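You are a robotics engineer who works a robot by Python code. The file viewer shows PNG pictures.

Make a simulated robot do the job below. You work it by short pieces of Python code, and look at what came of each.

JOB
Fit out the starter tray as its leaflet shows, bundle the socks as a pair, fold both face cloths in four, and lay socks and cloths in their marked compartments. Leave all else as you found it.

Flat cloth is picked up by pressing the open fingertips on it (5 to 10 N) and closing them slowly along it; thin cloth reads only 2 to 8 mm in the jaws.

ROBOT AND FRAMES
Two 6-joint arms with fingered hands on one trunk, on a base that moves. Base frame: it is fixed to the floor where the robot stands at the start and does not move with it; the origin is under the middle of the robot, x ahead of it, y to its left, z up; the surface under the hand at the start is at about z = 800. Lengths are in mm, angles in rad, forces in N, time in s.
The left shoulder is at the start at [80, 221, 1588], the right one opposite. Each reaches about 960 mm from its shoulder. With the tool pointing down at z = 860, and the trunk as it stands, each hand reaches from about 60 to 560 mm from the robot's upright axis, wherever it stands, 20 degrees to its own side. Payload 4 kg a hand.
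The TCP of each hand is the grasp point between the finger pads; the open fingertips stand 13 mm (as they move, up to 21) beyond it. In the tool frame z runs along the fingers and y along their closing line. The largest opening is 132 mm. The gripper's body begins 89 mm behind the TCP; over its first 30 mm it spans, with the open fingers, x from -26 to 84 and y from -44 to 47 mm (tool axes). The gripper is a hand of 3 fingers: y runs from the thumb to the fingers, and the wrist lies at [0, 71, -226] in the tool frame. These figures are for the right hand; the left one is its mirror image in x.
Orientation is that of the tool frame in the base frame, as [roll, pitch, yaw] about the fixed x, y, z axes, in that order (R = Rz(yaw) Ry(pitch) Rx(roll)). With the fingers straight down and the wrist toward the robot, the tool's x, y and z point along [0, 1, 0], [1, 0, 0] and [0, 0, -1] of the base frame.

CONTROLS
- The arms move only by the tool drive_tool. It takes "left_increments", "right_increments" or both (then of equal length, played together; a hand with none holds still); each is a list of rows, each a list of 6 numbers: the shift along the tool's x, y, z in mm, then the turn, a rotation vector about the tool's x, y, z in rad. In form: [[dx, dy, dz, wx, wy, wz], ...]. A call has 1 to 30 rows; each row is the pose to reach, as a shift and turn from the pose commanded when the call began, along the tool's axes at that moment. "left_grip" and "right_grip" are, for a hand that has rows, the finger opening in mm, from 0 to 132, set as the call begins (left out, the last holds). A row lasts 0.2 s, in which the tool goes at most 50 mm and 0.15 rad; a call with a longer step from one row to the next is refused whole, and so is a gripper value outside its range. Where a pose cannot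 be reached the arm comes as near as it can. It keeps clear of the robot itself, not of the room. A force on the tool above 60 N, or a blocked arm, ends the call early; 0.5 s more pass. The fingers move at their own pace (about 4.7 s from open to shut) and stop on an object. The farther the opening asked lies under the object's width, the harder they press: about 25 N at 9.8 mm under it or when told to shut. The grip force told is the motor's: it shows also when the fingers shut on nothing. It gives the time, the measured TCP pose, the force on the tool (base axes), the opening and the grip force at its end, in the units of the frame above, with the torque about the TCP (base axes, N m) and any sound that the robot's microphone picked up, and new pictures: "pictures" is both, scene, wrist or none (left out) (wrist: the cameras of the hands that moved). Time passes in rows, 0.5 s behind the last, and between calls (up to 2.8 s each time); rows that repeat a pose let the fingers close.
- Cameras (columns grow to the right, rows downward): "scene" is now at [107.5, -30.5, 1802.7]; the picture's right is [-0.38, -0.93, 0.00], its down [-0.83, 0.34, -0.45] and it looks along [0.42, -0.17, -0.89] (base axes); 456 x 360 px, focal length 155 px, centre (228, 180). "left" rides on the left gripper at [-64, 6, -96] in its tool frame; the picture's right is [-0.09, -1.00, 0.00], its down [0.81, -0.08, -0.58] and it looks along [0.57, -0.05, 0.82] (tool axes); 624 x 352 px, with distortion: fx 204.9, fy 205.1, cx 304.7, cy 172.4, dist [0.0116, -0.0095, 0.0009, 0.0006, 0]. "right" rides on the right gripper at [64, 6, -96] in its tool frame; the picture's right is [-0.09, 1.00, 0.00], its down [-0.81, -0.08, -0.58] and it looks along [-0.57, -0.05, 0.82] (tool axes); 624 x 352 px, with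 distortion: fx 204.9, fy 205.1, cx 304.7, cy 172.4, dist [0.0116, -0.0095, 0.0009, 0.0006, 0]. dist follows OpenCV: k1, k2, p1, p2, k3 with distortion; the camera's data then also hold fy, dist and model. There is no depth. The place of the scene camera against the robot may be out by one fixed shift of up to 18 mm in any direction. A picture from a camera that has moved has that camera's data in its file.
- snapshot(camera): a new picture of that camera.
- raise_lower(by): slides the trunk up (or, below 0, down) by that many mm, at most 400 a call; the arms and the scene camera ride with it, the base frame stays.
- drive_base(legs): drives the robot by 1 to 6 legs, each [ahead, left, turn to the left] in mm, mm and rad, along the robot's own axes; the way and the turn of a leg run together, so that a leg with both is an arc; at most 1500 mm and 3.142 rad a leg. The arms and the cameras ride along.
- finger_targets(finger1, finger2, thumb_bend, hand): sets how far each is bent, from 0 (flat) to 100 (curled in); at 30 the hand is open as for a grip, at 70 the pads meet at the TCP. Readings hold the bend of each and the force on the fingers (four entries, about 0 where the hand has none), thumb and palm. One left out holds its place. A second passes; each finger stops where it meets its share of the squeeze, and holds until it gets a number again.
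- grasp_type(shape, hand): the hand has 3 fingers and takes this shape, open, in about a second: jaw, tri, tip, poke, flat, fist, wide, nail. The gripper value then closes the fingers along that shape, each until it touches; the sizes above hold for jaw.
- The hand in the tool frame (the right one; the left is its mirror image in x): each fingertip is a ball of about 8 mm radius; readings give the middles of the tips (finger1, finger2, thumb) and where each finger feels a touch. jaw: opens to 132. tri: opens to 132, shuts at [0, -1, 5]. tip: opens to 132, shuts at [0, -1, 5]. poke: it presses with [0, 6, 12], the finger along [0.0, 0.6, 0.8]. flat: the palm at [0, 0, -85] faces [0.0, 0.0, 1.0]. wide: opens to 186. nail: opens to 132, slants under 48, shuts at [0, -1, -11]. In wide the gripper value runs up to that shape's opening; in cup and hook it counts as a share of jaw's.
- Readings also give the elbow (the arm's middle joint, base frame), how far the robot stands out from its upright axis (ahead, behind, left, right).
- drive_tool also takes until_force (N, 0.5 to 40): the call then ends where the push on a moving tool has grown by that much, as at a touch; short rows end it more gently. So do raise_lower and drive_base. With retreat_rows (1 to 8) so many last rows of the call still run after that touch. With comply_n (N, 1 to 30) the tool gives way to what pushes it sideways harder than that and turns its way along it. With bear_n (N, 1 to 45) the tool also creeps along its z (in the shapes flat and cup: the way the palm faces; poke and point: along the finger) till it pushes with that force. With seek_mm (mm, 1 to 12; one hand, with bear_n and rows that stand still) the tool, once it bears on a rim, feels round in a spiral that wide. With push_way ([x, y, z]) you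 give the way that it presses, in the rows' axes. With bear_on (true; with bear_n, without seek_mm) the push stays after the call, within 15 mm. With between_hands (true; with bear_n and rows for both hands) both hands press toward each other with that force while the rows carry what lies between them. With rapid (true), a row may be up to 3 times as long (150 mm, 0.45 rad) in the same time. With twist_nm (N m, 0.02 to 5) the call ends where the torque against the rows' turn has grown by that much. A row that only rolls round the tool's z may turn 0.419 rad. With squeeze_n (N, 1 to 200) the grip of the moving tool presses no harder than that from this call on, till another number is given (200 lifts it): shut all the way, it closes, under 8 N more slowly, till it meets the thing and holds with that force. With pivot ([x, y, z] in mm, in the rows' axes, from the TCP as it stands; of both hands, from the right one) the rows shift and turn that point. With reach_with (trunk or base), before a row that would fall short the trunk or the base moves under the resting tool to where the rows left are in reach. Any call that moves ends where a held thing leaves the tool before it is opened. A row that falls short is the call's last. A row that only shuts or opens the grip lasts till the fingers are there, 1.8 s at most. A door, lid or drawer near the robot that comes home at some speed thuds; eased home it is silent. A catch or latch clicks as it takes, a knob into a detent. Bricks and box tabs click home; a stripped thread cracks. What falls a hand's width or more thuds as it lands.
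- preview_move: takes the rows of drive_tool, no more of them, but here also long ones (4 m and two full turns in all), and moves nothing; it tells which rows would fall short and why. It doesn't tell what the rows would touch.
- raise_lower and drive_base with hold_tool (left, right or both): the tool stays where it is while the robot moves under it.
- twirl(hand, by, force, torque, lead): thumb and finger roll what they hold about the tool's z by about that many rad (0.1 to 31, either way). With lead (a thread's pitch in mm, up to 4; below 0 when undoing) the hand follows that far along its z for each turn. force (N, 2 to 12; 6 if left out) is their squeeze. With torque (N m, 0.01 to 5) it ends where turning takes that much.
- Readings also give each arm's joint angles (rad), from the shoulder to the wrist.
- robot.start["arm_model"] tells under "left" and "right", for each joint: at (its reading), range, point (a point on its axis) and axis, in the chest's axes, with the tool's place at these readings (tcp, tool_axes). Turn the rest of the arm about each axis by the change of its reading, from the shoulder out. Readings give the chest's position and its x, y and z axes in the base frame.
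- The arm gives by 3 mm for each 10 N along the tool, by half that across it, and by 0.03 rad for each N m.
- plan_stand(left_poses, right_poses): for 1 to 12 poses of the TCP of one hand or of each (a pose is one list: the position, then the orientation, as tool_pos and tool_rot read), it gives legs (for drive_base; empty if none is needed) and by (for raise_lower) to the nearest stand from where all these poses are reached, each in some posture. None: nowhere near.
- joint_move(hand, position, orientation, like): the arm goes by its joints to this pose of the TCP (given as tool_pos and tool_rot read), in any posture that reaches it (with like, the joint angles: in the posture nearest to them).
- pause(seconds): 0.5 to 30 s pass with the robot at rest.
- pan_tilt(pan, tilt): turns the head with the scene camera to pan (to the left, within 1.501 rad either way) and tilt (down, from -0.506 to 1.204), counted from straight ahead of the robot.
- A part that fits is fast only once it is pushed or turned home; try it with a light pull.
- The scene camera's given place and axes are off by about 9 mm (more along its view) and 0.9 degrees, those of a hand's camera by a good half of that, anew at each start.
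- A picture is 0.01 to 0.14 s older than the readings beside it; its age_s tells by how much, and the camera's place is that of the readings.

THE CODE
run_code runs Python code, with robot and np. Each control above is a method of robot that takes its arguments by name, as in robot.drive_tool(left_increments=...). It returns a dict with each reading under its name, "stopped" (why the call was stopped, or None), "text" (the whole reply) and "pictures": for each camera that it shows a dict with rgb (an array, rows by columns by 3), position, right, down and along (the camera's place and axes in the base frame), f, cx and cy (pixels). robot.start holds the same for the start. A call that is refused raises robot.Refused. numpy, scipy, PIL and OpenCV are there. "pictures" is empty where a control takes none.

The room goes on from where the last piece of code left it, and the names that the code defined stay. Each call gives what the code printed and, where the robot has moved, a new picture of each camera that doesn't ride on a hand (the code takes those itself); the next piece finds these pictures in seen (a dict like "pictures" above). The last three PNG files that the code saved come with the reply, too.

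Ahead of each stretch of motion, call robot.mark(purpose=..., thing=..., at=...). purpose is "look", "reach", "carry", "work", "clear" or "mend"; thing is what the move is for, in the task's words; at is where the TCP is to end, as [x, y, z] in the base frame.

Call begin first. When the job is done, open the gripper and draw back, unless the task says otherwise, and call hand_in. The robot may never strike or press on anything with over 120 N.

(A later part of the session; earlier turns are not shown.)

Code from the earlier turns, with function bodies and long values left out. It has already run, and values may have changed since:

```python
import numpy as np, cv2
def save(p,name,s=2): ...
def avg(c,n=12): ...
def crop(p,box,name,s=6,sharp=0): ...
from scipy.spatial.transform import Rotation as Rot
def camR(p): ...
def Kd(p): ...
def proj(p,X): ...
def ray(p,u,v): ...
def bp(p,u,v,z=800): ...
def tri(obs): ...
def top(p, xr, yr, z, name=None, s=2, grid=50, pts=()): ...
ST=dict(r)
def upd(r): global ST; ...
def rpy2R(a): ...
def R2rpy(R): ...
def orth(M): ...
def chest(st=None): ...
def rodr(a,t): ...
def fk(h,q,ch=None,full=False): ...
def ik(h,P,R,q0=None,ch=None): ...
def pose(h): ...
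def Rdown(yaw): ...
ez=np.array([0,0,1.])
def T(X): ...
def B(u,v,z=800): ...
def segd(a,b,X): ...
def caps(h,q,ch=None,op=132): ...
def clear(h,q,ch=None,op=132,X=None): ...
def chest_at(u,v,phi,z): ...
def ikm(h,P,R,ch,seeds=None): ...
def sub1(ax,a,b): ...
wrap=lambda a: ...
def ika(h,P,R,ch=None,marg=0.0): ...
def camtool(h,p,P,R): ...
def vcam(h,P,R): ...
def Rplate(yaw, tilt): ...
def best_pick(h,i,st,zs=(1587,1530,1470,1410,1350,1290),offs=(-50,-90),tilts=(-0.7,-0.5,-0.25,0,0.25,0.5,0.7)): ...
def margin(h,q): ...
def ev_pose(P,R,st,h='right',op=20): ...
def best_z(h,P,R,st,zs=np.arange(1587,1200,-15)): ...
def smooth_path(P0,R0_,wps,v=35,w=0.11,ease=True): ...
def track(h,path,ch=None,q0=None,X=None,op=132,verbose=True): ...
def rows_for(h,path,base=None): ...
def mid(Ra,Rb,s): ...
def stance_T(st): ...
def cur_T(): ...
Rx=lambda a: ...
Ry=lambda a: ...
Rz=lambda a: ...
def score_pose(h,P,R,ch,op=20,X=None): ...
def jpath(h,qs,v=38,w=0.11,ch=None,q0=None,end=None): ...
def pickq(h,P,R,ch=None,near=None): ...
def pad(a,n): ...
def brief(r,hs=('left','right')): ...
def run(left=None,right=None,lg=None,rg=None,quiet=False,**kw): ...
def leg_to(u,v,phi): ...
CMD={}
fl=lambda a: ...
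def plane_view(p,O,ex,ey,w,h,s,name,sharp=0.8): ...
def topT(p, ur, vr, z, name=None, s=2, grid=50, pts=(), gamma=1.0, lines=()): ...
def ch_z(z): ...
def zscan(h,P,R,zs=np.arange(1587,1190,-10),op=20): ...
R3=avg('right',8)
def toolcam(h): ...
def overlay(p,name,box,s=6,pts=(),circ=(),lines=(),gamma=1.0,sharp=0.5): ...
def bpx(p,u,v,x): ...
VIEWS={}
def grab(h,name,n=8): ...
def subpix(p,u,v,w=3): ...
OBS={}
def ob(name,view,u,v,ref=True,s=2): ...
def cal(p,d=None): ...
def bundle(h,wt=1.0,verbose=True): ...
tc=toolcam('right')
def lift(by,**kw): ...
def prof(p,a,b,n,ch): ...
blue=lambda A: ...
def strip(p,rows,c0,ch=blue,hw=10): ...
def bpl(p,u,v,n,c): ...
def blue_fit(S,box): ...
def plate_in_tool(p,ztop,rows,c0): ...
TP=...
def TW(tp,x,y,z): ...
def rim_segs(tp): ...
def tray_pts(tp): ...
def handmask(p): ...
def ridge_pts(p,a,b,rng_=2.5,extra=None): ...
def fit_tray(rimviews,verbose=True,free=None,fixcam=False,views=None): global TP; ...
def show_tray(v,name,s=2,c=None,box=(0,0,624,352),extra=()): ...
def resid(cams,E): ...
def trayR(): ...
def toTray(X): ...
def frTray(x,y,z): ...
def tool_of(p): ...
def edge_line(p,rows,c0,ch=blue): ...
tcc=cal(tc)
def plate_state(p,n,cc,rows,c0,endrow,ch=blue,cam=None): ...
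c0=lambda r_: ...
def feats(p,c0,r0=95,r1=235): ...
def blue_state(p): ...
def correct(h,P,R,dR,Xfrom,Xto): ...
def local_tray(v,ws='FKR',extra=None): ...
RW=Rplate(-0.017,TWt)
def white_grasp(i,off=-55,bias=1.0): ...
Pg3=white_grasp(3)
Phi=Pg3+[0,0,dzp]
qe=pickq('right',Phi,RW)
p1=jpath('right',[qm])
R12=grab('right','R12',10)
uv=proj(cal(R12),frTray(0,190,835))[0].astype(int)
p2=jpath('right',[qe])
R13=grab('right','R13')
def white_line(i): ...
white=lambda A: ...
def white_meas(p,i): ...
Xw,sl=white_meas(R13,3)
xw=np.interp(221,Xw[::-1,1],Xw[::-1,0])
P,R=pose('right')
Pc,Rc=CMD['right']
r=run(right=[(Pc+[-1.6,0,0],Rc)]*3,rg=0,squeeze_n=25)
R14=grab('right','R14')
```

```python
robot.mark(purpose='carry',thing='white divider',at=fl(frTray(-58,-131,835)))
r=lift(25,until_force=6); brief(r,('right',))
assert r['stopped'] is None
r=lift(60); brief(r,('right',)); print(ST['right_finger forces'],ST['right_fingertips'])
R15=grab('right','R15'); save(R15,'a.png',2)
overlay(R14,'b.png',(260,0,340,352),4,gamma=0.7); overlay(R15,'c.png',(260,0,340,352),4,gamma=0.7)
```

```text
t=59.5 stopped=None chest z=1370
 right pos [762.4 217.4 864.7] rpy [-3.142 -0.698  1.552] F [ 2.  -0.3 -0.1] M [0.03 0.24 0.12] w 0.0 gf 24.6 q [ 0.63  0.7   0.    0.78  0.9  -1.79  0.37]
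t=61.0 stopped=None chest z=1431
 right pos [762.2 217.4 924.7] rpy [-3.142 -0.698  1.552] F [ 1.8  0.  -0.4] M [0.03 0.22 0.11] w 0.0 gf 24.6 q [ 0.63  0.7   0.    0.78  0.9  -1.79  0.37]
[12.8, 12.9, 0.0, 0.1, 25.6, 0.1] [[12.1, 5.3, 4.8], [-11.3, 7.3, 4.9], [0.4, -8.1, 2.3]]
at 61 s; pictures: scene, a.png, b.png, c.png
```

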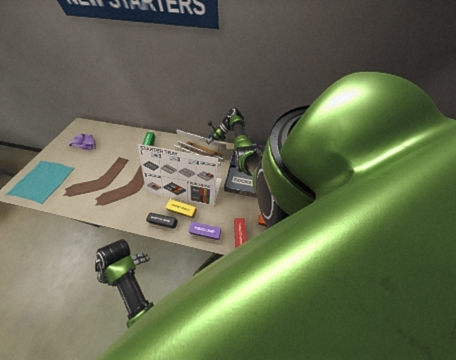

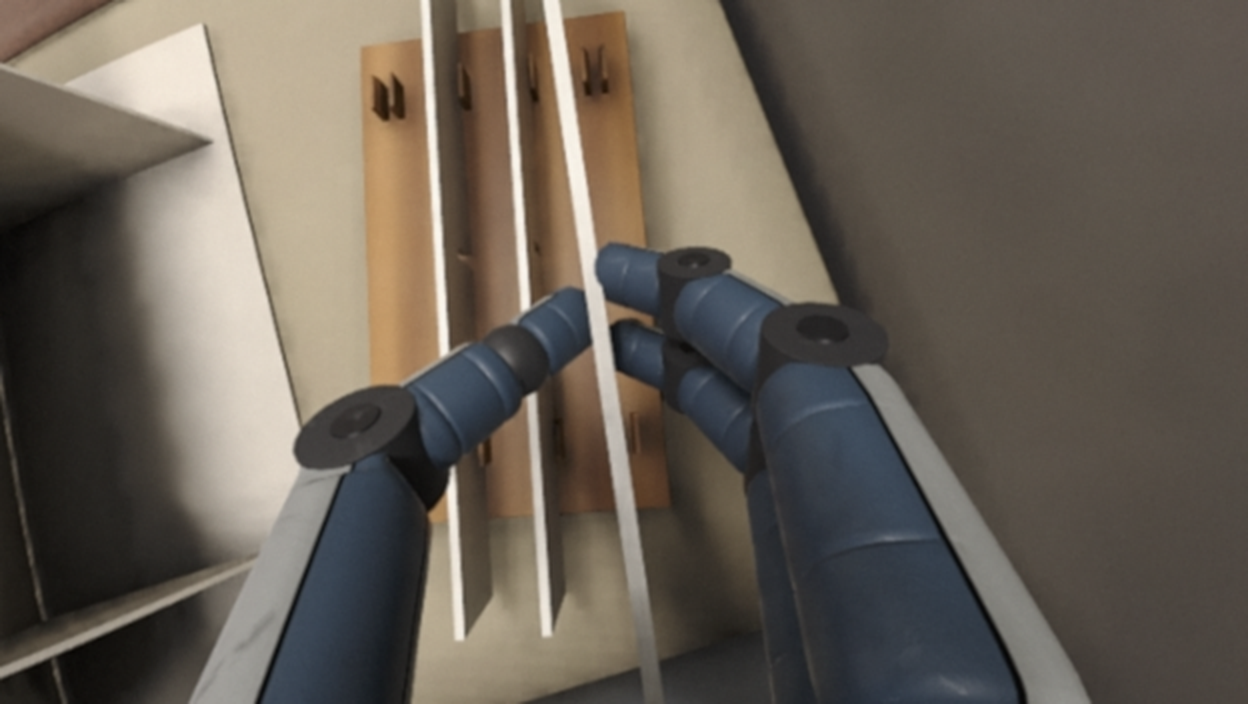

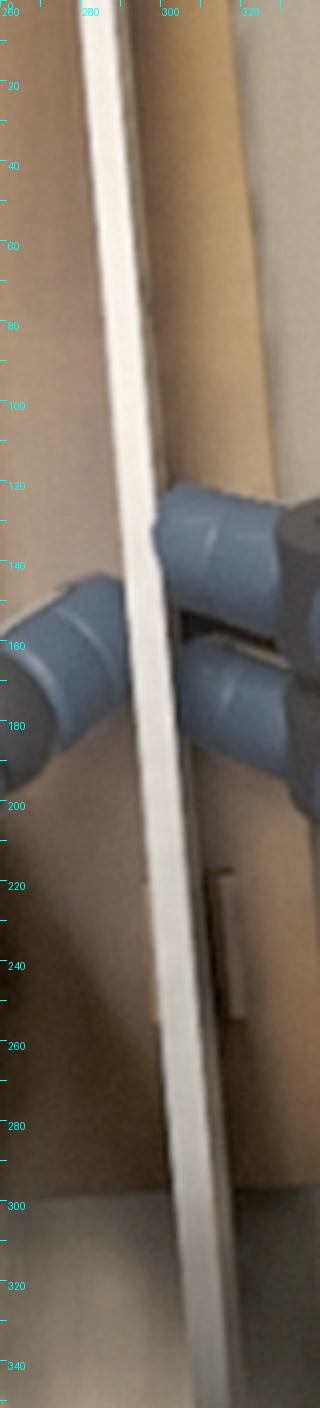

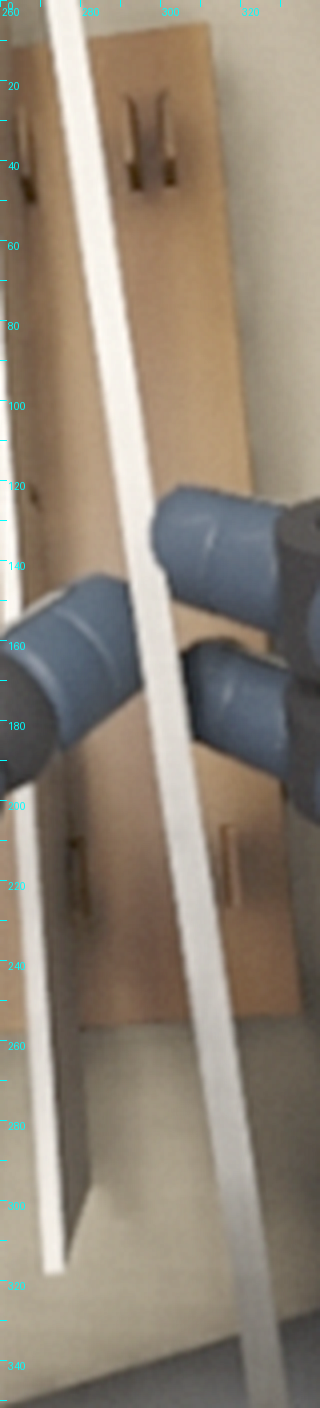

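```python
S9=avg('scene',16); crop(S9,(165,105,255,165),'a.png',14,0.5)
P14,R14r=tool_of(R14); P15,R15r=tool_of(R15)
nW=R14r.T@ez; cW=nW@(R14r.T@(np.array([P14[0],P14[1],849.8])-P14))
rowsW=list(range(3,115,3))+list(range(192,300,3))
def wline(p,c0):
    k,s=edge_line(p,rowsW,c0,white); k,s=edge_line(p,rowsW,lambda r_:np.polyval(k,r_),white); return k,s
k14,s14=wline(R14,lambda r_:284+0.08*r_); k15,s15=wline(R15,lambda r_:276+0.143*r_)
for k,s in((k14,s14),(k15,s15)): print(k,np.polyfit(s[:,0]-150,s[:,2]-s[:,1],1))
c15=cal(R15); print('ends',bp(c15,230.2,319.5,849.8),bp(c15,273.5,318.3,849.8))
A=bpl(tcc,np.polyval(k15,150),150,nW,cW); Bq=bpl(tcc,np.polyval(k15,0),0,nW,cW); dW=(Bq-A)/np.linalg.norm(Bq-A)
s0=(P14+R14r@A)[1]-96.3; print(A,dW,s0)
ends=np.array([P15+R15r@(A-s0*dW),P15+R15r@(A+(360-s0)*dW)]); print(ends)
overlay(S9,'a.png',(165,105,255,165),14,lines=[proj(S9,ends),proj(S9,ends-[0,0,37]),proj(S9,white_line(1)),proj(S9,white_line(2))])
```

```text
[  0.082 284.026] [0.005 8.855]
[  0.147 275.615] [0.005 8.797]
ends [681.846  97.371 849.8  ] [720.064  95.92  849.8  ]
[ 9.978  0.087 -5.099] [ 0.764 -0.065  0.642] 125.38335789220683
[[768.     96.449 934.974]
 [751.643 456.077 934.741]]
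at 61 s; pictures: a.png
```

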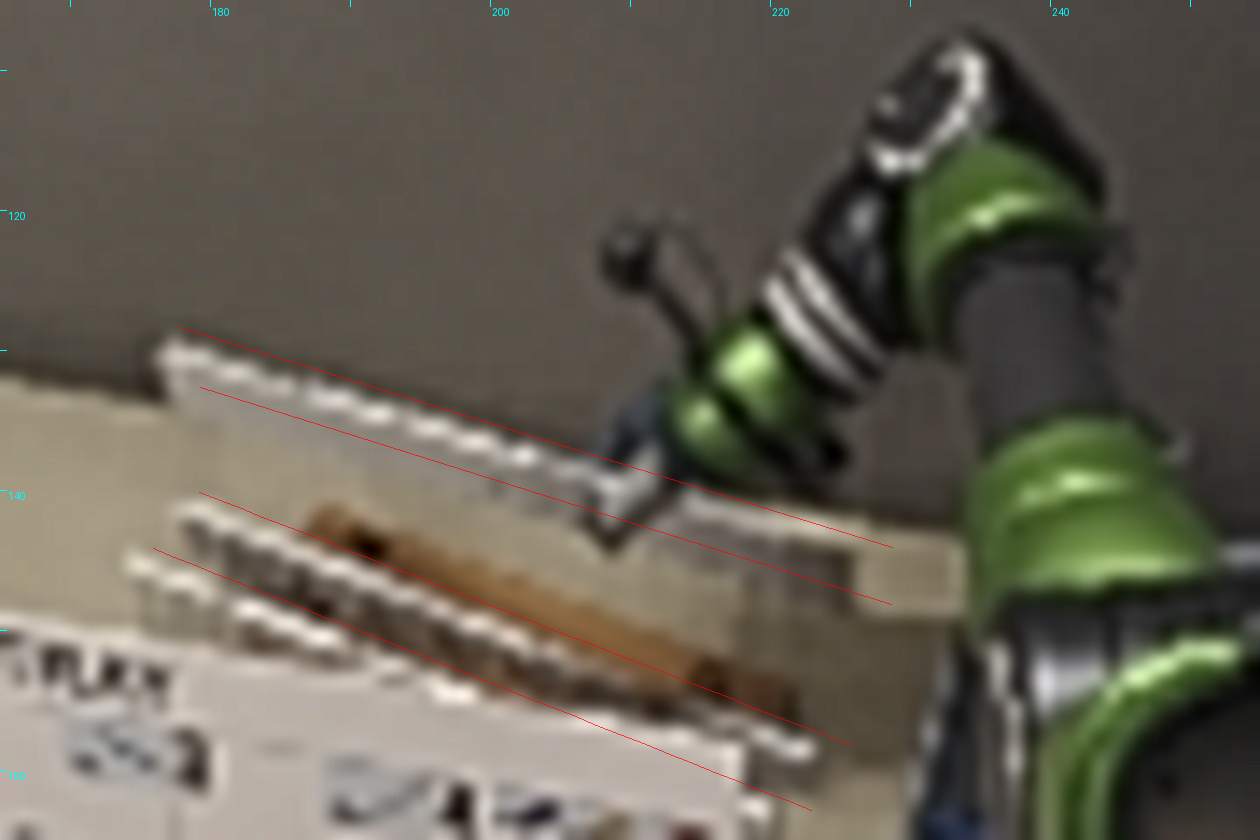

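```python
def wframe(p,n,cc,s0,c0):
    k,s=wline(p,c0); A=bpl(tcc,np.polyval(k,150),150,n,cc); Bq=bpl(tcc,np.polyval(k,0),0,n,cc); e1=(Bq-A)/np.linalg.norm(Bq-A)
    up=tcc['position']-A; e3=up-e1*(e1@up); e3/=np.linalg.norm(e3)
    return A+(180-s0)*e1,np.c_[e1,np.cross(e3,e1),e3],k    # top-edge centre, axes (tool frame)
A0=A.copy(); nW2=Ry(-0.012)@nW; cW2=nW2@A0
Cw,Fw,k=wframe(R15,nW2,cW2,s0,lambda r_:276+0.147*r_); print(Cw,Fw)
def tool_for(Cw,Fw,y,ztop,x=0):
    R=trayR()@Fw.T; return frTray(x,y,ztop)-R@Cw,R
def carry_white(Cw,Fw,y,ztop=912):
    Pt,Rt=tool_for(Cw,Fw,y,ztop); Pc,Rc=CMD['right']
    wp=[(B(T(Pc)[0]-45,-70,Pc[2]),mid(Rc,Rt,0.25)),(B(668,min(-270,T(Pt)[1]+40) if T(Pt)[1]<-350 else -220,0.5*(Pc[2]+Pt[2])),mid(Rc,Rt,0.68)),(Pt,Rt)]
    pr=smooth_path(Pc,Rc,wp,v=36,w=0.10); w=track('right',pr,op=10)
    far=np.array([T(P+R@(Cw+180*Fw[:,0])) for P,R in pr]); near=np.array([T(P+R@(Cw-180*Fw[:,0])) for P,R in pr])
    print('far u',far[:,0].round(),'\nnear u',near[:,0].round(),'\nnear v',near[:,1].round(),'minz',far[:,2].min(),near[:,2].min())
    return pr
pr=carry_white(Cw,Fw,TP['y3']); print(robot.preview_move(right_increments=rows_for('right',pr))['text'])
```

```text
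[51.257 -3.483 30.486] [[ 0.756 -0.004  0.655]
 [-0.065 -0.995  0.069]
 [ 0.652 -0.095 -0.753]]
right 19 rows {'clear': 65.91, 'marg': 0.06, 'jump': 0.23} end q [ 1.59 -0.22  0.    1.96  0.89 -1.57  0.8 ]
far u [835. 844. 852. 862. 867. 870. 873. 874. 876. 877. 878. 879. 881. 884. 888. 889. 888. 885. 883.] 
near u [757. 733. 709. 689. 673. 657. 642. 627. 613. 599. 587. 575. 566. 557. 548. 539. 532. 525. 523.] 
near v [ -86. -115. -143. -171. -202. -236. -272. -307. -342. -374. -402. -425. -442. -451. -453. -453. -449. -442. -438.] minz 912.0 912.0
every row is in reach
right fingertips at the last pose, as now bent (base frame): [[736.0, -295.0, 905.0], [718.0, -299.0, 889.0], [723.0, -283.0, 898.0]]
at 61 s; pictures: scene
```

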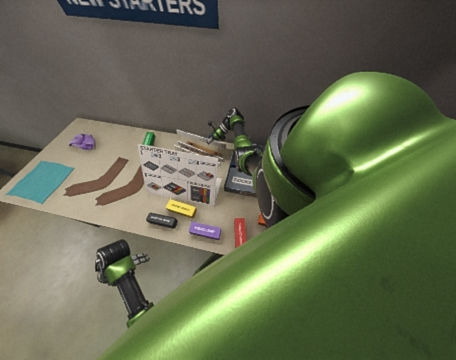

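```python
r=run(right=pr); print(ST['right_finger forces'],ST['right_fingertips'])
R16=grab('right','R16',10)
def wstate(p,n,cc,s0,k):
    Cw,Fw,k=wframe(p,n,cc,s0,lambda r_:np.polyval(k,r_)); P,R=tool_of(p)
    nr=toTray(P+R@(Cw-180*Fw[:,0])); fr=toTray(P+R@(Cw+180*Fw[:,0])); up=trayR().T@R@Fw[:,2]
    print('k',k,'near',nr.round(1),'far',fr.round(1),'up',up); return Cw,Fw,k,P,R
Cw,Fw,k,P,R=wstate(R16,nW2,cW2,s0,k)
show_tray('R16','a.png',2,extra=[(frTray(0,-192,843),frTray(0,192,843))]); local_tray('R16','KRL');
```

```text
t=65.7 stopped=None chest z=1431
 right pos [ 722.5 -290.5  901.1] rpy [ 3.049 -0.712  0.21 ] F [ 1.4  0.4 -0.4] M [-0.02  0.22  0.  ] w 0.0 gf 25.2 q [ 1.6  -0.22  0.    1.96  0.89 -1.57  0.79]
 >> right joints allow a turn about the tool's z of: [1.745, -4.014]
[12.6, 12.6, 0.0, 0.0, 25.3, 0.1] [[12.1, 5.3, 4.8], [-12.0, 5.7, 5.1], [0.4, -8.1, 2.3]]
k [  0.151 275.036] near [-180.3 -130.4  911.3] far [ 179.7 -130.   910.9] up [ 0.001 -0.001  1.   ]
R16 local 702.7 -305.5 0.0034 [('R', 20)] rms 0.1
at 66 s; pictures: scene, a.png
```

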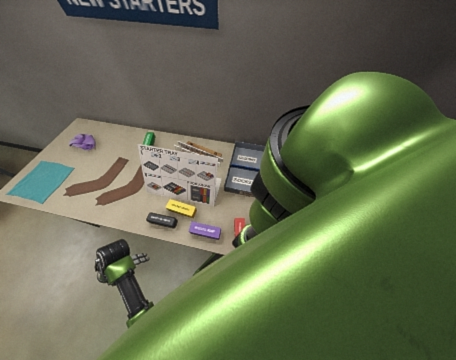

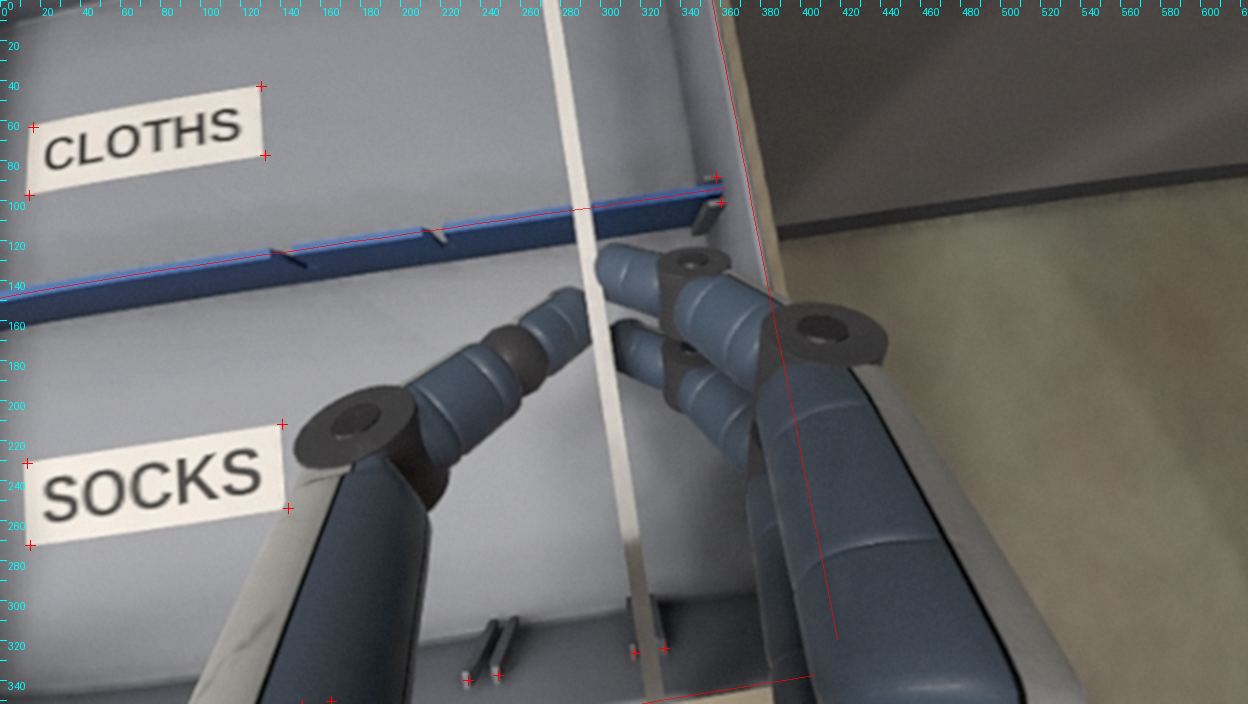

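```python
def auto_labels(v,names):
    PT=tray_pts(TP); c=cal(VIEWS[v])
    for n in names:
        q=proj(c,PT[n])[0]; g=cv2.cvtColor(VIEWS[v]['rgb'],cv2.COLOR_RGB2GRAY).astype(np.float32)
        x=cv2.cornerSubPix(g,np.array([[q-.5]],np.float32),(5,5),(-1,-1),(3,60,1e-3))[0,0]+0.5
        x=subpix(VIEWS[v],*x); OBS.setdefault(n,{})[v]=np.array(x,float); print(v,n,(x-q).round(1),end='; ')
    print()
auto_labels('R16',['C1','C2','C3','C4','S1','S2','S3','S4']); auto_labels('R12',['C1','C3','C4','S1','S2'])
ob('LB','R12',279,186); ob('rLb','R12',226.5,106.7,False,1); ob('rLa','R12',237.2,105.2,False,1)
overlay(R16,'a.png',(215,285,355,352),9,pts=proj(cal(R16),np.array(list(tray_pts(TP).values()))),gamma=0.7)
overlay(R16,'b.png',(190,75,380,135),7,pts=proj(cal(R16),np.array([frTray(-2,TP[k_],843) for k_ in('y1','y2','y3')])),gamma=0.7)
```

```text
R16 C1 [-1.8 -0.2]; R16 C2 [-1.9 -0.1]; R16 C3 [-1.6 -0.3]; R16 C4 [-1.4 -0.1]; R16 S1 [-2.1 -0.1]; R16 S2 [-1.9  0.4]; R16 S3 [-1.5  0.2]; R16 S4 [-3.2  0.3]; 
R12 C1 [-0.2  0.5]; R12 C3 [-0.1  0.4]; R12 C4 [-0.4  0.6]; R12 S1 [-0.2  0.7]; R12 S2 [-0.3  0.4];
at 66 s; pictures: a.png, b.png
```

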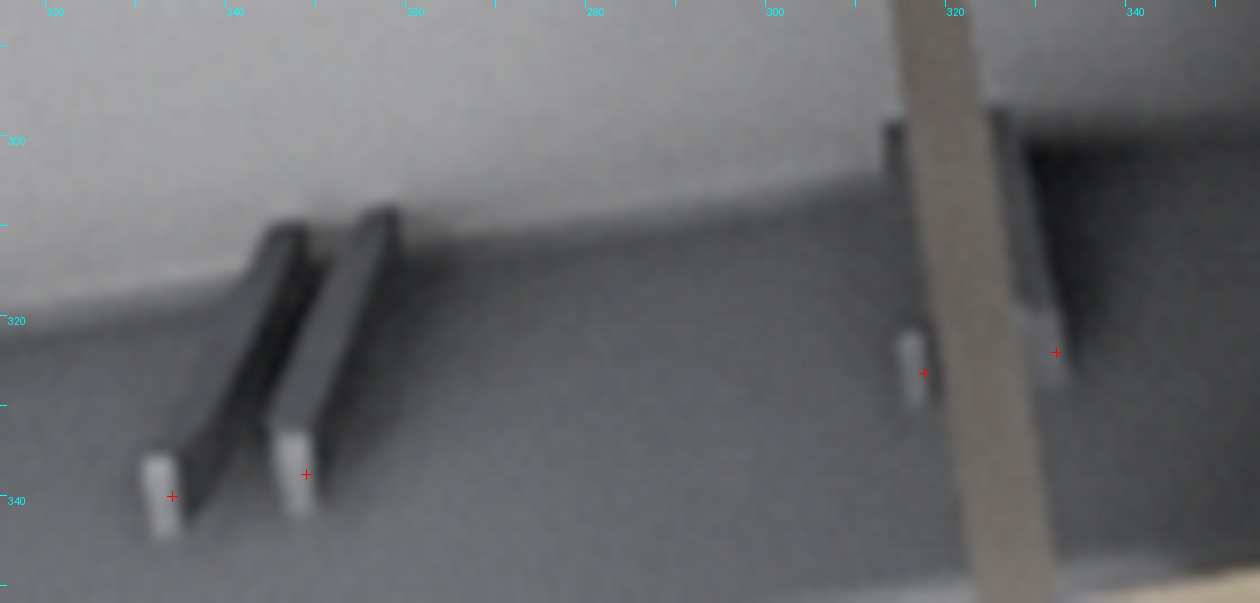

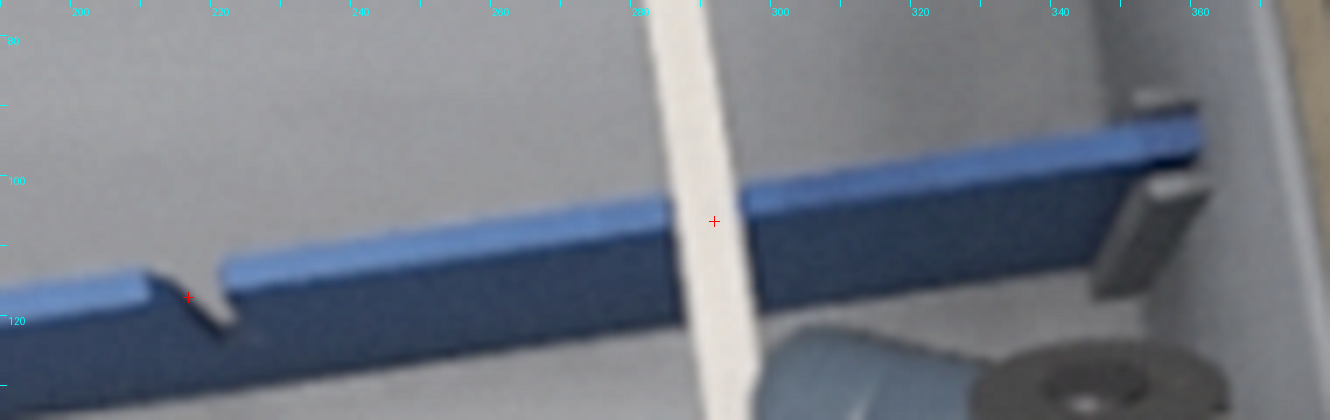

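```python
del OBS['S4']['R16']
for n,(u,v) in dict(rF2a=(232.9,340),rF2b=(247.8,337.6),rF3a=(316.4,326.2),rF3b=(331.2,324),rRb=(357.7,101.5),rRa=(356.2,89)).items(): ob(n,'R16',u,v,False,1)
RV={'R2':'FKLR','R3':'KL','R8':'FKR','R9':'FKR','R12':'FKL','R16':'R'}
for it in range(2): cams,E=fit_tray(RV,verbose=it==1,views=['R%d'%i for i in range(2,17)])
for v in('R12','R16'):
    c=cal(VIEWS[v]); print(v,(cams[v]['position']-c['position']).round(2),(1000*Rot.from_matrix(camR(cams[v])@camR(c).T).as_rotvec()).round(1))
tcc=cal(tc)
Cw,Fw,k,P,R=wstate(R16,nW2,cW2,s0,k)
c=cal(R16); print('ribs seen',[toTray(bp(c,*OBS[n]['R16'],TP['zt'])).round(1) for n in('rF3a','rF3b','rF2a','rF2b')],'slot2',toTray(bp(c,216.5,116.5,843)),'S3',toTray(bp(c,*OBS['S3']['R16'],TP['zf'])),'C3',toTray(bp(c,*OBS['C3']['R16'],TP['zf'])))
print('w ends',[tri([(cal(R3),*a),(cal(R15),*b)])[0] for a,b in[((275.2,67.5),(230.2,319.5)),((321.2,63.2),(273.5,318.3))]])
```

```text
cost 24.992472859613272 594 delta [2.713 3.139 5.159] [ 0.21  -5.264 11.922] sd [0.347 0.366 1.18  0.221 0.271 0.281]
{'cu': (703.0, 0.4), 'cv': (-306.1, 0.4), 'yaw': (0.0035, 0.3), 'hx': (182.3, 0.4), 'hy': (194.7, 0.3), 'zr': (860.4, 1.2), 'zf': (806.9, 1.2), 'lx': (90.0, 0.2), 'ly': (94.7, 0.2), 'la': (19.8, 0.1), 'lb': (65.0, 0.1), 'zt': (842.0, 1.3), 'fl': (5.7, 0.1), 'dp': (5.3, 0.4), 'y1': (-2.7, 1.3), 'y2': (-66.9, 0.3), 'y3': (-130.9, 0.3)}
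[('R2', 'F', 10), ('R2', 'K', 22), ('R2', 'L', 75), ('R2', 'R', 23), ('R3', 'K', 23), ('R3', 'L', 25), ('R8', 'F', 26), ('R8', 'K', 22), ('R8', 'R', 5), ('R9', 'F', 18), ('R9', 'K', 21), ('R9', 'R', 8), ('R12', 'F', 13), ('R12', 'K', 8), ('R12', 'L', 46), ('R16', 'R', 20)]
{'LB': array([601.4, -77.1, 804. ]), 'RK': array([636.6,   2.9, 812.2]), 'FIN': array([590.9,   6.1, 803. ]), 'BE': array([643.5, -53. , 848.8]), 'BS': array([656.9,   2.2, 849.6]), 'W3': array([763.4, -68.4, 849.7])}
R12 [ 0.06  0.1  -0.01] [ 1.3 -0.3 -0.1]
R16 [ 0.04 -0.17 -0.01] [-1.6 -0.2 -0.2]
k [  0.151 275.037] near [-180.3 -130.7  911.4] far [ 179.7 -130.2  910.9] up [ 0.001 -0.     1.   ]
ribs seen [array([-176.8, -124.8,  842. ]), array([-176.9, -136.2,  842. ]), array([-176.9,  -60.8,  842. ]), array([-176.9,  -72.1,  842. ])] slot2 [ -1.303 -67.027 843.   ] S3 [-70.194  30.368 806.892] C3 [110.196  30.601 806.892]
w ends [array([680.85 ,  97.209, 847.8  ]), array([720.298,  96.558, 849.727])]
at 66 s; pictures: none, as the robot has not moved
```

```python
HP=36.6
def plate_pose(Cw,Fw,x,y,zn,zf,err):
    """tool pose for bottom-edge centre at (x,y), near/far bottom heights; err=(dP,dR) commanded minus measured"""
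    Rp=trayR()@Ry(-(zf-zn)/360); R=Rp@Fw.T; Cb=Cw-HP*Fw[:,2]; P=frTray(x,y,(zn+zf)/2)-R@Cb
    return P+err[0],err[1]@R
def cmd_err(P,R,h='right'):
    Pc,Rc=CMD[h]; return Pc-P,Rc@R.T
def dip_white(Cw,Fw,y,P,R):
    err=cmd_err(P,R)
    seq=[(1.0,865,874),(1.0,855,865),(-0.6,853,863),(-0.6,848,854),(0,846,846)]
    return run(right=[plate_pose(Cw,Fw,x,y,zn,zf,err) for x,zn,zf in seq],until_force=3.5),err
def wwidth(p,k):
    k,s=wline(p,lambda r_:np.polyval(k,r_)); return np.polyfit(s[:,0]-150,s[:,2]-s[:,1],1)
yW=-130.6
robot.mark(purpose='work',thing='white divider',at=fl(plate_pose(Cw,Fw,0,yW,807,807,(0,np.eye(3)))[0]))
r,err=dip_white(Cw,Fw,yW,P,R); print(ST['right_finger forces'],ST['right_fingertips'])
R17=grab('right','R17',10); Cw,Fw,k,P,R=wstate(R17,nW2,cW2,s0,k); print(wwidth(R16,k),wwidth(R17,k))
show_tray('R17','a.png',2)
```

```text
t=67.6 stopped=None chest z=1431
 right pos [ 722.5 -290.5  872.5] rpy [ 3.049 -0.712  0.212] F [ 1.5 -0.3  1.3] M [-0.05  0.41  0.06] w 0.0 gf 25.0 q [ 1.6  -0.22  0.    1.88  0.89 -1.52  0.73]
 >> right joints allow a turn about the tool's z of: [1.745, -4.014]
[11.9, 13.7, 0.1, 0.1, 25.2, 0.1] [[12.1, 5.3, 4.8], [-12.0, 5.7, 5.1], [0.4, -8.1, 2.3]]
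k [  0.149 274.965] near [-180.4 -130.6  882.8] far [ 179.6 -130.1  882.5] up [ 0.001 -0.002  1.   ]
[0.003 8.558] [0.    8.133]
at 68 s; pictures: scene, a.png
```

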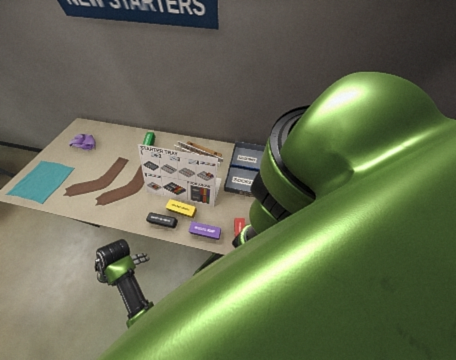

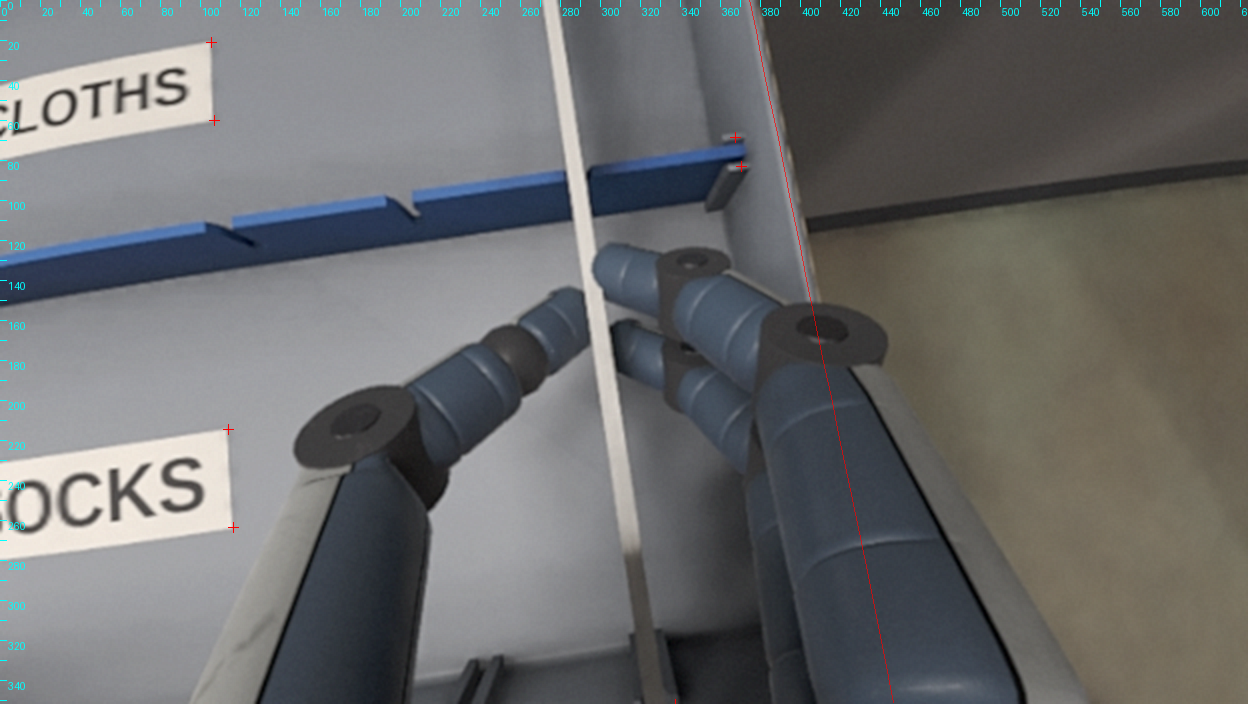

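```python
def widths(p,k):
    out=[]
    for r0,r1 in((3,30),(30,60),(60,80),(100,118),(195,230),(230,265),(285,310),(330,350)):
        ys=[]
        for r_ in range(r0,r1):
            c=np.polyval(k,r_+.5); y,t=prof(p,(c-9,r_+.5),(c+9,r_+.5),181,lambda A:(A[...,0]-A[...,2])); ys.append(y)
        y=np.mean(ys,0); xs=-9+18*t; mid_=y[75:106].mean(); l=y[:20].mean(); rr=y[-20:].mean()
        a=xs[np.argmax((y-l)/(mid_-l)>0.5)]; b=xs[180-np.argmax(((y-rr)/(mid_-rr)>0.5)[::-1])]
        out.append((r0,float(round(b-a,1)),float(round((a+b)/2,1))))
    return out
for p in(R16,R17):
    kk,_=wline(p,lambda r_:np.polyval(k,r_)); print(kk,widths(p,kk))
overlay(R16,'a.png',(265,0,345,352),4,gamma=0.7); overlay(R17,'b.png',(265,0,345,352),4,gamma=0.7)
overlay(R17,'c.png',(260,60,340,190),9,gamma=0.7)
```

```text
[  0.151 275.039] [(3, 8.3, -0.0), (30, 8.3, 0.1), (60, 8.4, -0.1), (100, 9.6, -0.1), (195, 9.0, 0.0), (230, 9.0, 0.1), (285, 8.9, 0.1), (330, 9.2, 0.0)]
[  0.149 274.965] [(3, 7.6, 0.0), (30, 7.9, -0.0), (60, 8.0, -0.1), (100, 9.2, 0.0), (195, 9.4, 0.0), (230, 9.6, 0.0), (285, 9.0, 0.1), (330, 9.8, 0.0)]
at 68 s; pictures: a.png, b.png, c.png
```

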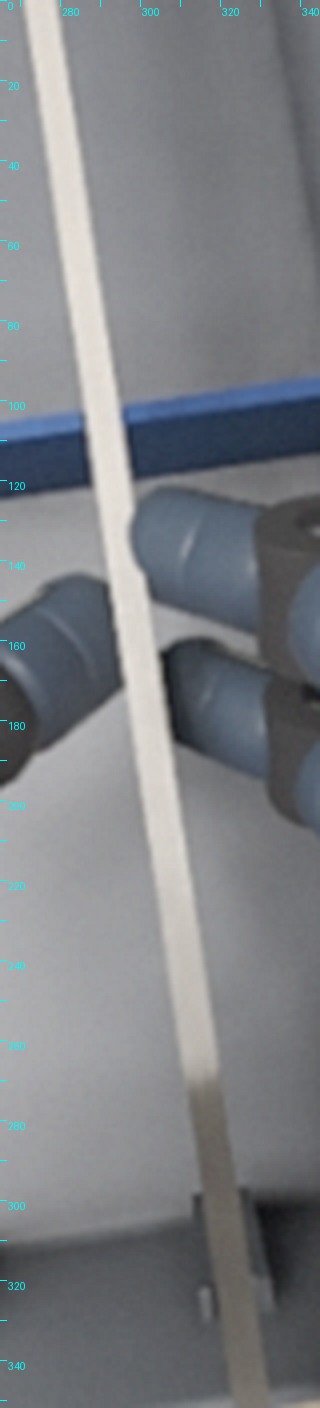

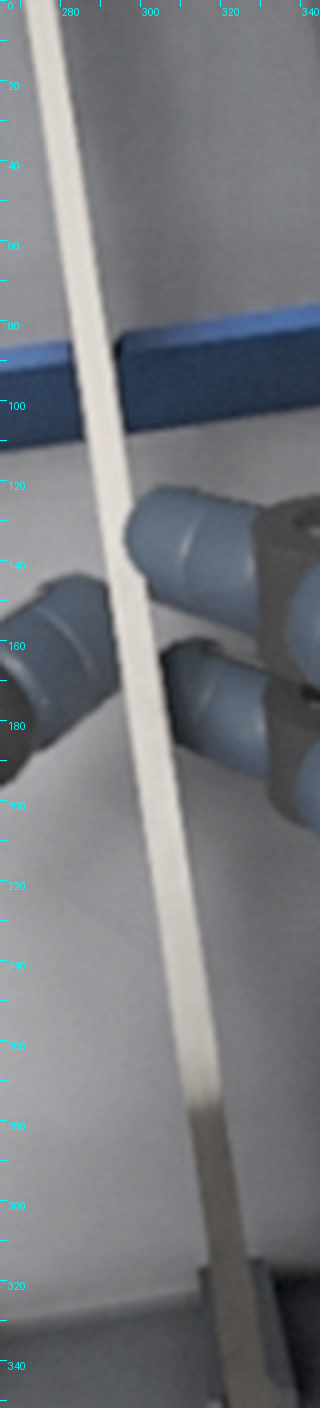

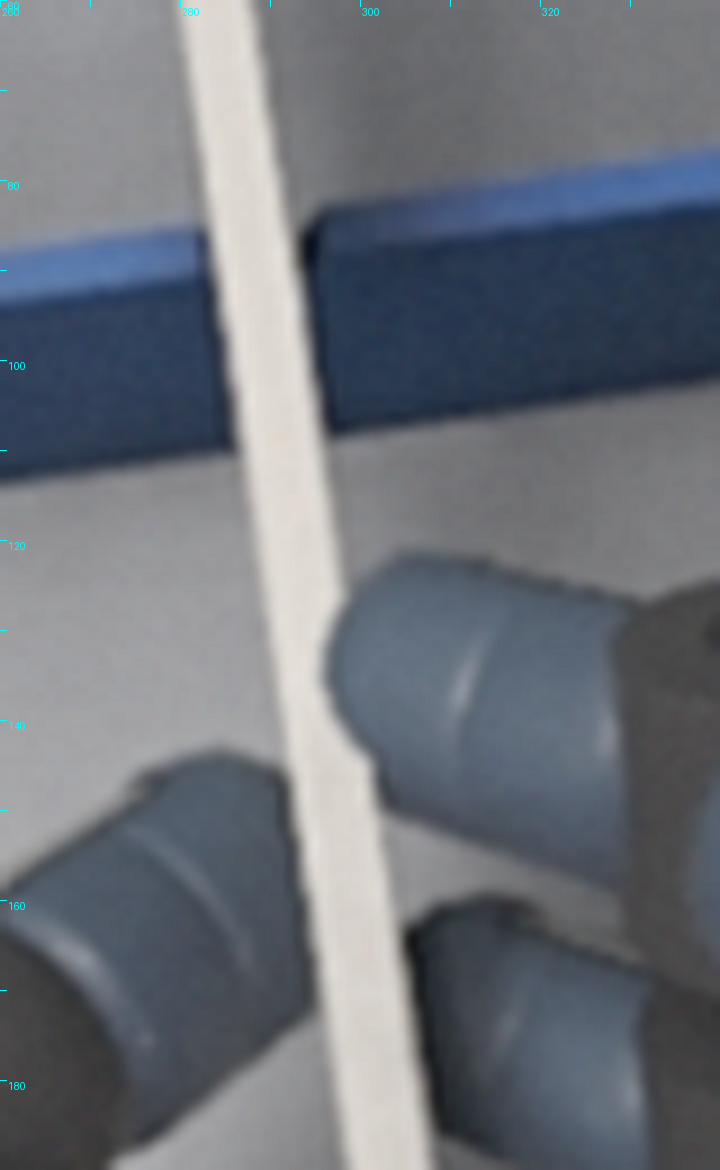

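```python
def repitch(Cw,Fw,a,pv=np.array([0,0,4.])):
    Q=rodr(Fw[:,1],a); return pv+Q@(Cw-pv),Q@Fw      # a>0: far end down
Cw2,Fw2=repitch(Cw,Fw,0.115)
print('now near',toTray(P+R@(Cw2-180*Fw2[:,0]-HP*Fw2[:,2])),'far',toTray(P+R@(Cw2+180*Fw2[:,0]-HP*Fw2[:,2])))
err=cmd_err(P,R)
seq=[(-1.2,860.4,829),(-0.8,860.4,840),(0,860.4,850),(0.8,860.4,851),(1.6,860.4,851),(2.3,860.4,851),(3.0,860.4,851)]
pr=[plate_pose(Cw2,Fw2,x,yW,zn,zf,err) for x,zn,zf in seq]; track('right',pr,op=10)
robot.mark(purpose='mend',thing='white divider',at=fl(pr[-1][0]))
r=run(right=pr,until_force=3.5); print(ST['right_finger forces'],ST['right_fingertips'])
R18=grab('right','R18',10); kk,_=wline(R18,lambda r_:np.polyval(k,r_)); print(kk,widths(R18,kk)); show_tray('R18','a.png',2)
```

```text
now near [-182.274 -130.523  860.548] far [ 175.31  -129.968  818.912]
right 7 rows {'clear': 280.18, 'marg': 0.26, 'jump': 0.03} end q [ 1.61 -0.25  0.    1.89  0.95 -1.47  0.66]
t=69.2 stopped=None chest z=1431
 right pos [ 726.  -289.9  882.4] rpy [ 3.043 -0.804  0.217] F [ 1.4  0.  -0.3] M [0.01 0.23 0.05] w 0.0 gf 24.9 q [ 1.62 -0.25  0.    1.89  0.95 -1.48  0.64]
 >> right joints allow a turn about the tool's z of: [1.92, -4.014]
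[13.5, 12.0, 0.0, 0.0, 25.3, 0.0] [[12.1, 5.3, 4.8], [-12.0, 5.7, 5.1], [-0.1, -9.0, 2.7]]
[  0.16  272.989] [(3, 8.1, -0.0), (30, 8.3, 0.1), (60, 8.4, 0.0), (100, 9.8, 0.2), (195, 9.1, 0.0), (230, 9.2, 0.0), (285, 8.8, 0.0), (330, 9.7, -0.2)]
at 69 s; pictures: scene, a.png
```

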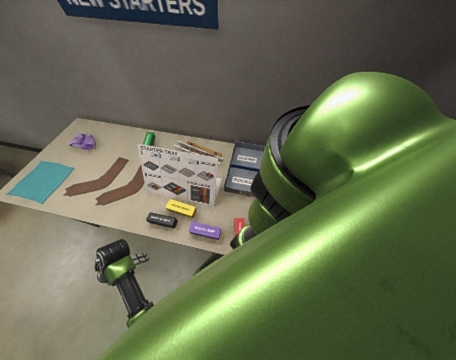

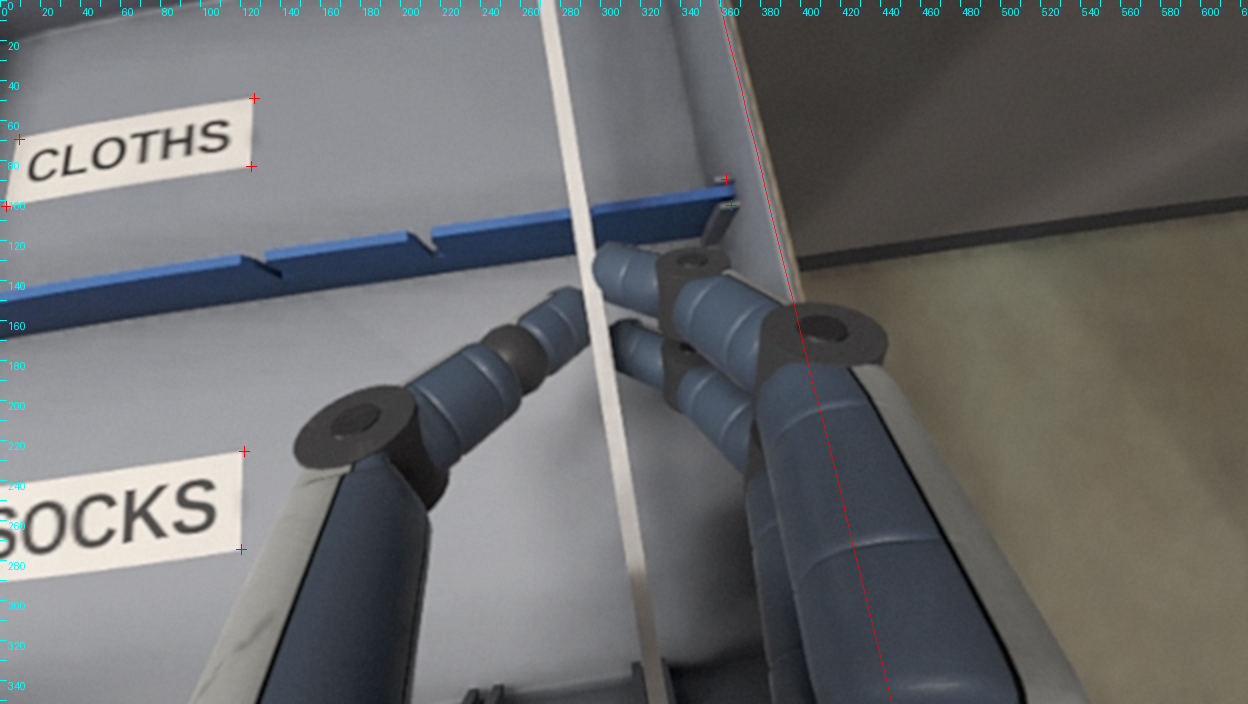

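```python
nW3=Ry(-0.03)@nW; cW3=nW3@A0; sW=s0+2.6
Cw,Fw,k,P,R=wstate(R18,nW3,cW3,sW,k)
err=cmd_err(P,R)
seq=[(-0.2,848,864),(-0.6,847,854),(-0.4,846,846)]
robot.mark(purpose='work',thing='white divider',at=fl(plate_pose(Cw,Fw,0,yW,807,807,(0,np.eye(3)))[0]))
r=run(right=[plate_pose(Cw,Fw,x,yW,zn,zf,err) for x,zn,zf in seq],until_force=3.5); print(ST['right_finger forces'])
R19=grab('right','R19',10); Cw,Fw,k,P,R=wstate(R19,nW3,cW3,sW,k); print(widths(R19,k))
```

```text
k [  0.16  272.989] near [-179.9 -132.1  884. ] far [ 179.2 -127.4  909.5] up [-0.071  0.002  0.997]
t=70.3 stopped=None chest z=1431
 right pos [ 725.8 -290.8  872.5] rpy [ 3.047 -0.734  0.196] F [1.7 0.4 0. ] M [-0.03  0.32  0.02] w 0.0 gf 25.0 q [ 1.6  -0.23  0.    1.87  0.9  -1.49  0.72]
 >> right joints allow a turn about the tool's z of: [1.92, -4.189]
[13.4, 11.9, 0.1, 0.1, 25.4, 0.1]
k [  0.157 273.405] near [-180.  -130.3  882.3] far [ 180.  -133.1  883.5] up [-0.003 -0.001  1.   ]
[(3, 8.1, -0.0), (30, 8.3, 0.1), (60, 8.5, -0.0), (100, 9.7, -0.0), (195, 9.2, 0.0), (230, 9.2, 0.0), (285, 8.7, -0.0), (330, 9.6, 0.0)]
at 70 s; pictures: scene
```

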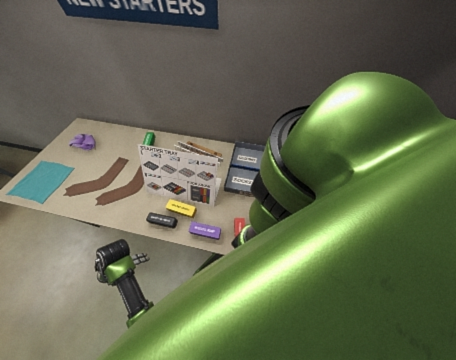

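```python
err=cmd_err(P,R)
seq=[(0,845.5,845.5),(0,844,844)]+[(0,z,z) for z in(840,835,830,825,820,815,810,807,804.5)]
r=run(right=[plate_pose(Cw,Fw,x,yW,zn,zf,err) for x,zn,zf in seq],until_force=6); print(ST['right_finger forces'])
R20=grab('right','R20',10); Cw,Fw,k,P,R=wstate(R20,nW3,cW3,sW,k); print(widths(R20,k)); show_tray('R20','a.png',2)
```

```text
t=72.9 stopped=None chest z=1431
 right pos [ 725.4 -289.8  832.1] rpy [ 3.045 -0.734  0.208] F [1.6 0.1 3.1] M [-0.02  0.31  0.04] w 0.0 gf 25.2 q [ 1.6  -0.22  0.    1.75  0.91 -1.42  0.62]
 >> right joints allow a turn about the tool's z of: [1.745, -4.014]
[13.7, 12.0, 0.1, 0.0, 25.5, 0.0]
k [  0.155 273.834] near [-180.3 -130.2  842.1] far [ 179.7 -130.3  843.1] up [-0.003  0.001  1.   ]
[(3, 8.7, 0.1), (30, 10.8, 0.0), (60, 10.2, 0.0), (100, 9.0, 0.1), (195, 9.7, 0.1), (230, 9.7, 0.1), (285, 9.4, 0.1), (330, 9.4, 0.0)]
at 73 s; pictures: scene, a.png
```

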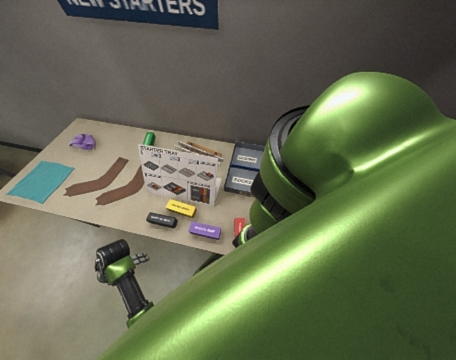

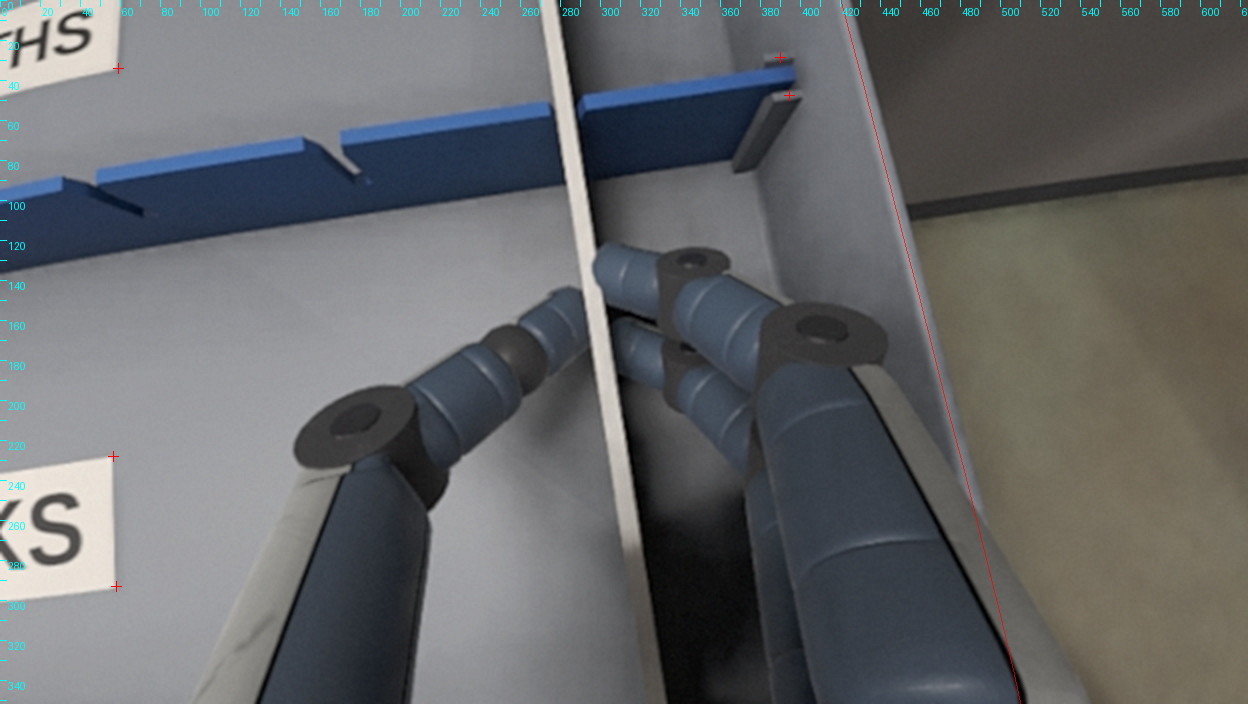

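```python
Pc,Rc=CMD['right']
r=run(right=[(Pc+[0,0,-1.5],Rc)],until_force=8)
robot.mark(purpose='clear',thing='white divider',at=fl(Pc+[0,0,55]))
r=run(right=[(Pc+[0,0,1.5],Rc)],rg=15,quiet=True)
def white_grasp(i,off=-85,bias=1.5,D=15.0):
    x0={1:681.0+0.017*(276-128),2:721.2+0.017*(276-113)}[i]
    tipc=np.array([x0+0.017*off+bias,276.5+off,849.8-D]); return tipc-5*RW[:,2]
for i in (2,1): print(i,white_grasp(i).round(1),zscan('right',white_grasp(i),RW,np.arange(1440,1300,-15)))
Pg2=white_grasp(2); Phi=Pg2+[0,0,ST['chest position'][2]-1365]
Pc,Rc=CMD['right']
wp=[(Pc+[0,0,50],Rc),(B(690,-260,925),mid(Rc,RW,0.4)),(B(740,-70,925),mid(Rc,RW,0.8)),(Phi,RW)]
pr=smooth_path(Pc,Rc,wp,v=38,w=0.11); w=track('right',pr,op=15); print(np.array([toTray(p) for p,_ in pr[:6]]).round(),Phi)
print(robot.preview_move(right_increments=rows_for('right',pr))['text'])
```

```text
t=73.4 stopped=None chest z=1431
 right pos [ 725.5 -289.7  832. ] rpy [ 3.045 -0.736  0.206] F [ 0.9 -0.3  5.7] M [-0.04  0.33  0.03] w 0.0 gf 24.5 q [ 1.6  -0.22  0.    1.74  0.91 -1.42  0.62]
 >> right joints allow a turn about the tool's z of: [1.745, -4.014]
2 [724.  188.3 838.6] ['1440:c60 e0.56 w0.38', '1425:c59 e0.68 w0.33', '1410:c60 e0.77 w0.29', '1395:c61 e0.85 w0.25', '1380:c63 e0.92 w0.21', '1365:c64 e0.99 w0.18', '1350:c65 e1.04 w0.15', '1335:c67 e1.09 w0.12', '1320:c68 e1.14 w0.10', '1305:c70 e1.18 w0.07']
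1 [683.5 188.3 838.6] ['1440:c49 e0.86 w0.33', '1425:c51 e0.94 w0.29', '1410:c52 e1.00 w0.26', '1395:c54 e1.07 w0.23', '1380:c55 e1.12 w0.20', '1365:c57 e1.17 w0.17', '1350:c59 e1.22 w0.14', '1335:c60 e1.27 w0.12', '1320:c62 e1.31 w0.09', '1305:c62 e1.35 w0.07']
right 16 rows {'clear': 62.47, 'marg': 0.16, 'jump': 0.17} end q [ 0.63  0.54  0.    0.99  0.9  -1.82  0.41]
[[ -56. -131.  857.]
 [ -56. -131.  886.]
 [ -52. -116.  899.]
 [ -45.  -86.  910.]
 [ -35.  -45.  918.]
 [ -25.   -1.  923.]] [723.971 188.279 904.124]
every row is in reach
right fingertips at the last pose, as now bent (base frame): [[738.0, 201.0, 906.0], [737.0, 182.0, 890.0], [710.0, 191.0, 899.0]]
at 74 s; pictures: scene
```

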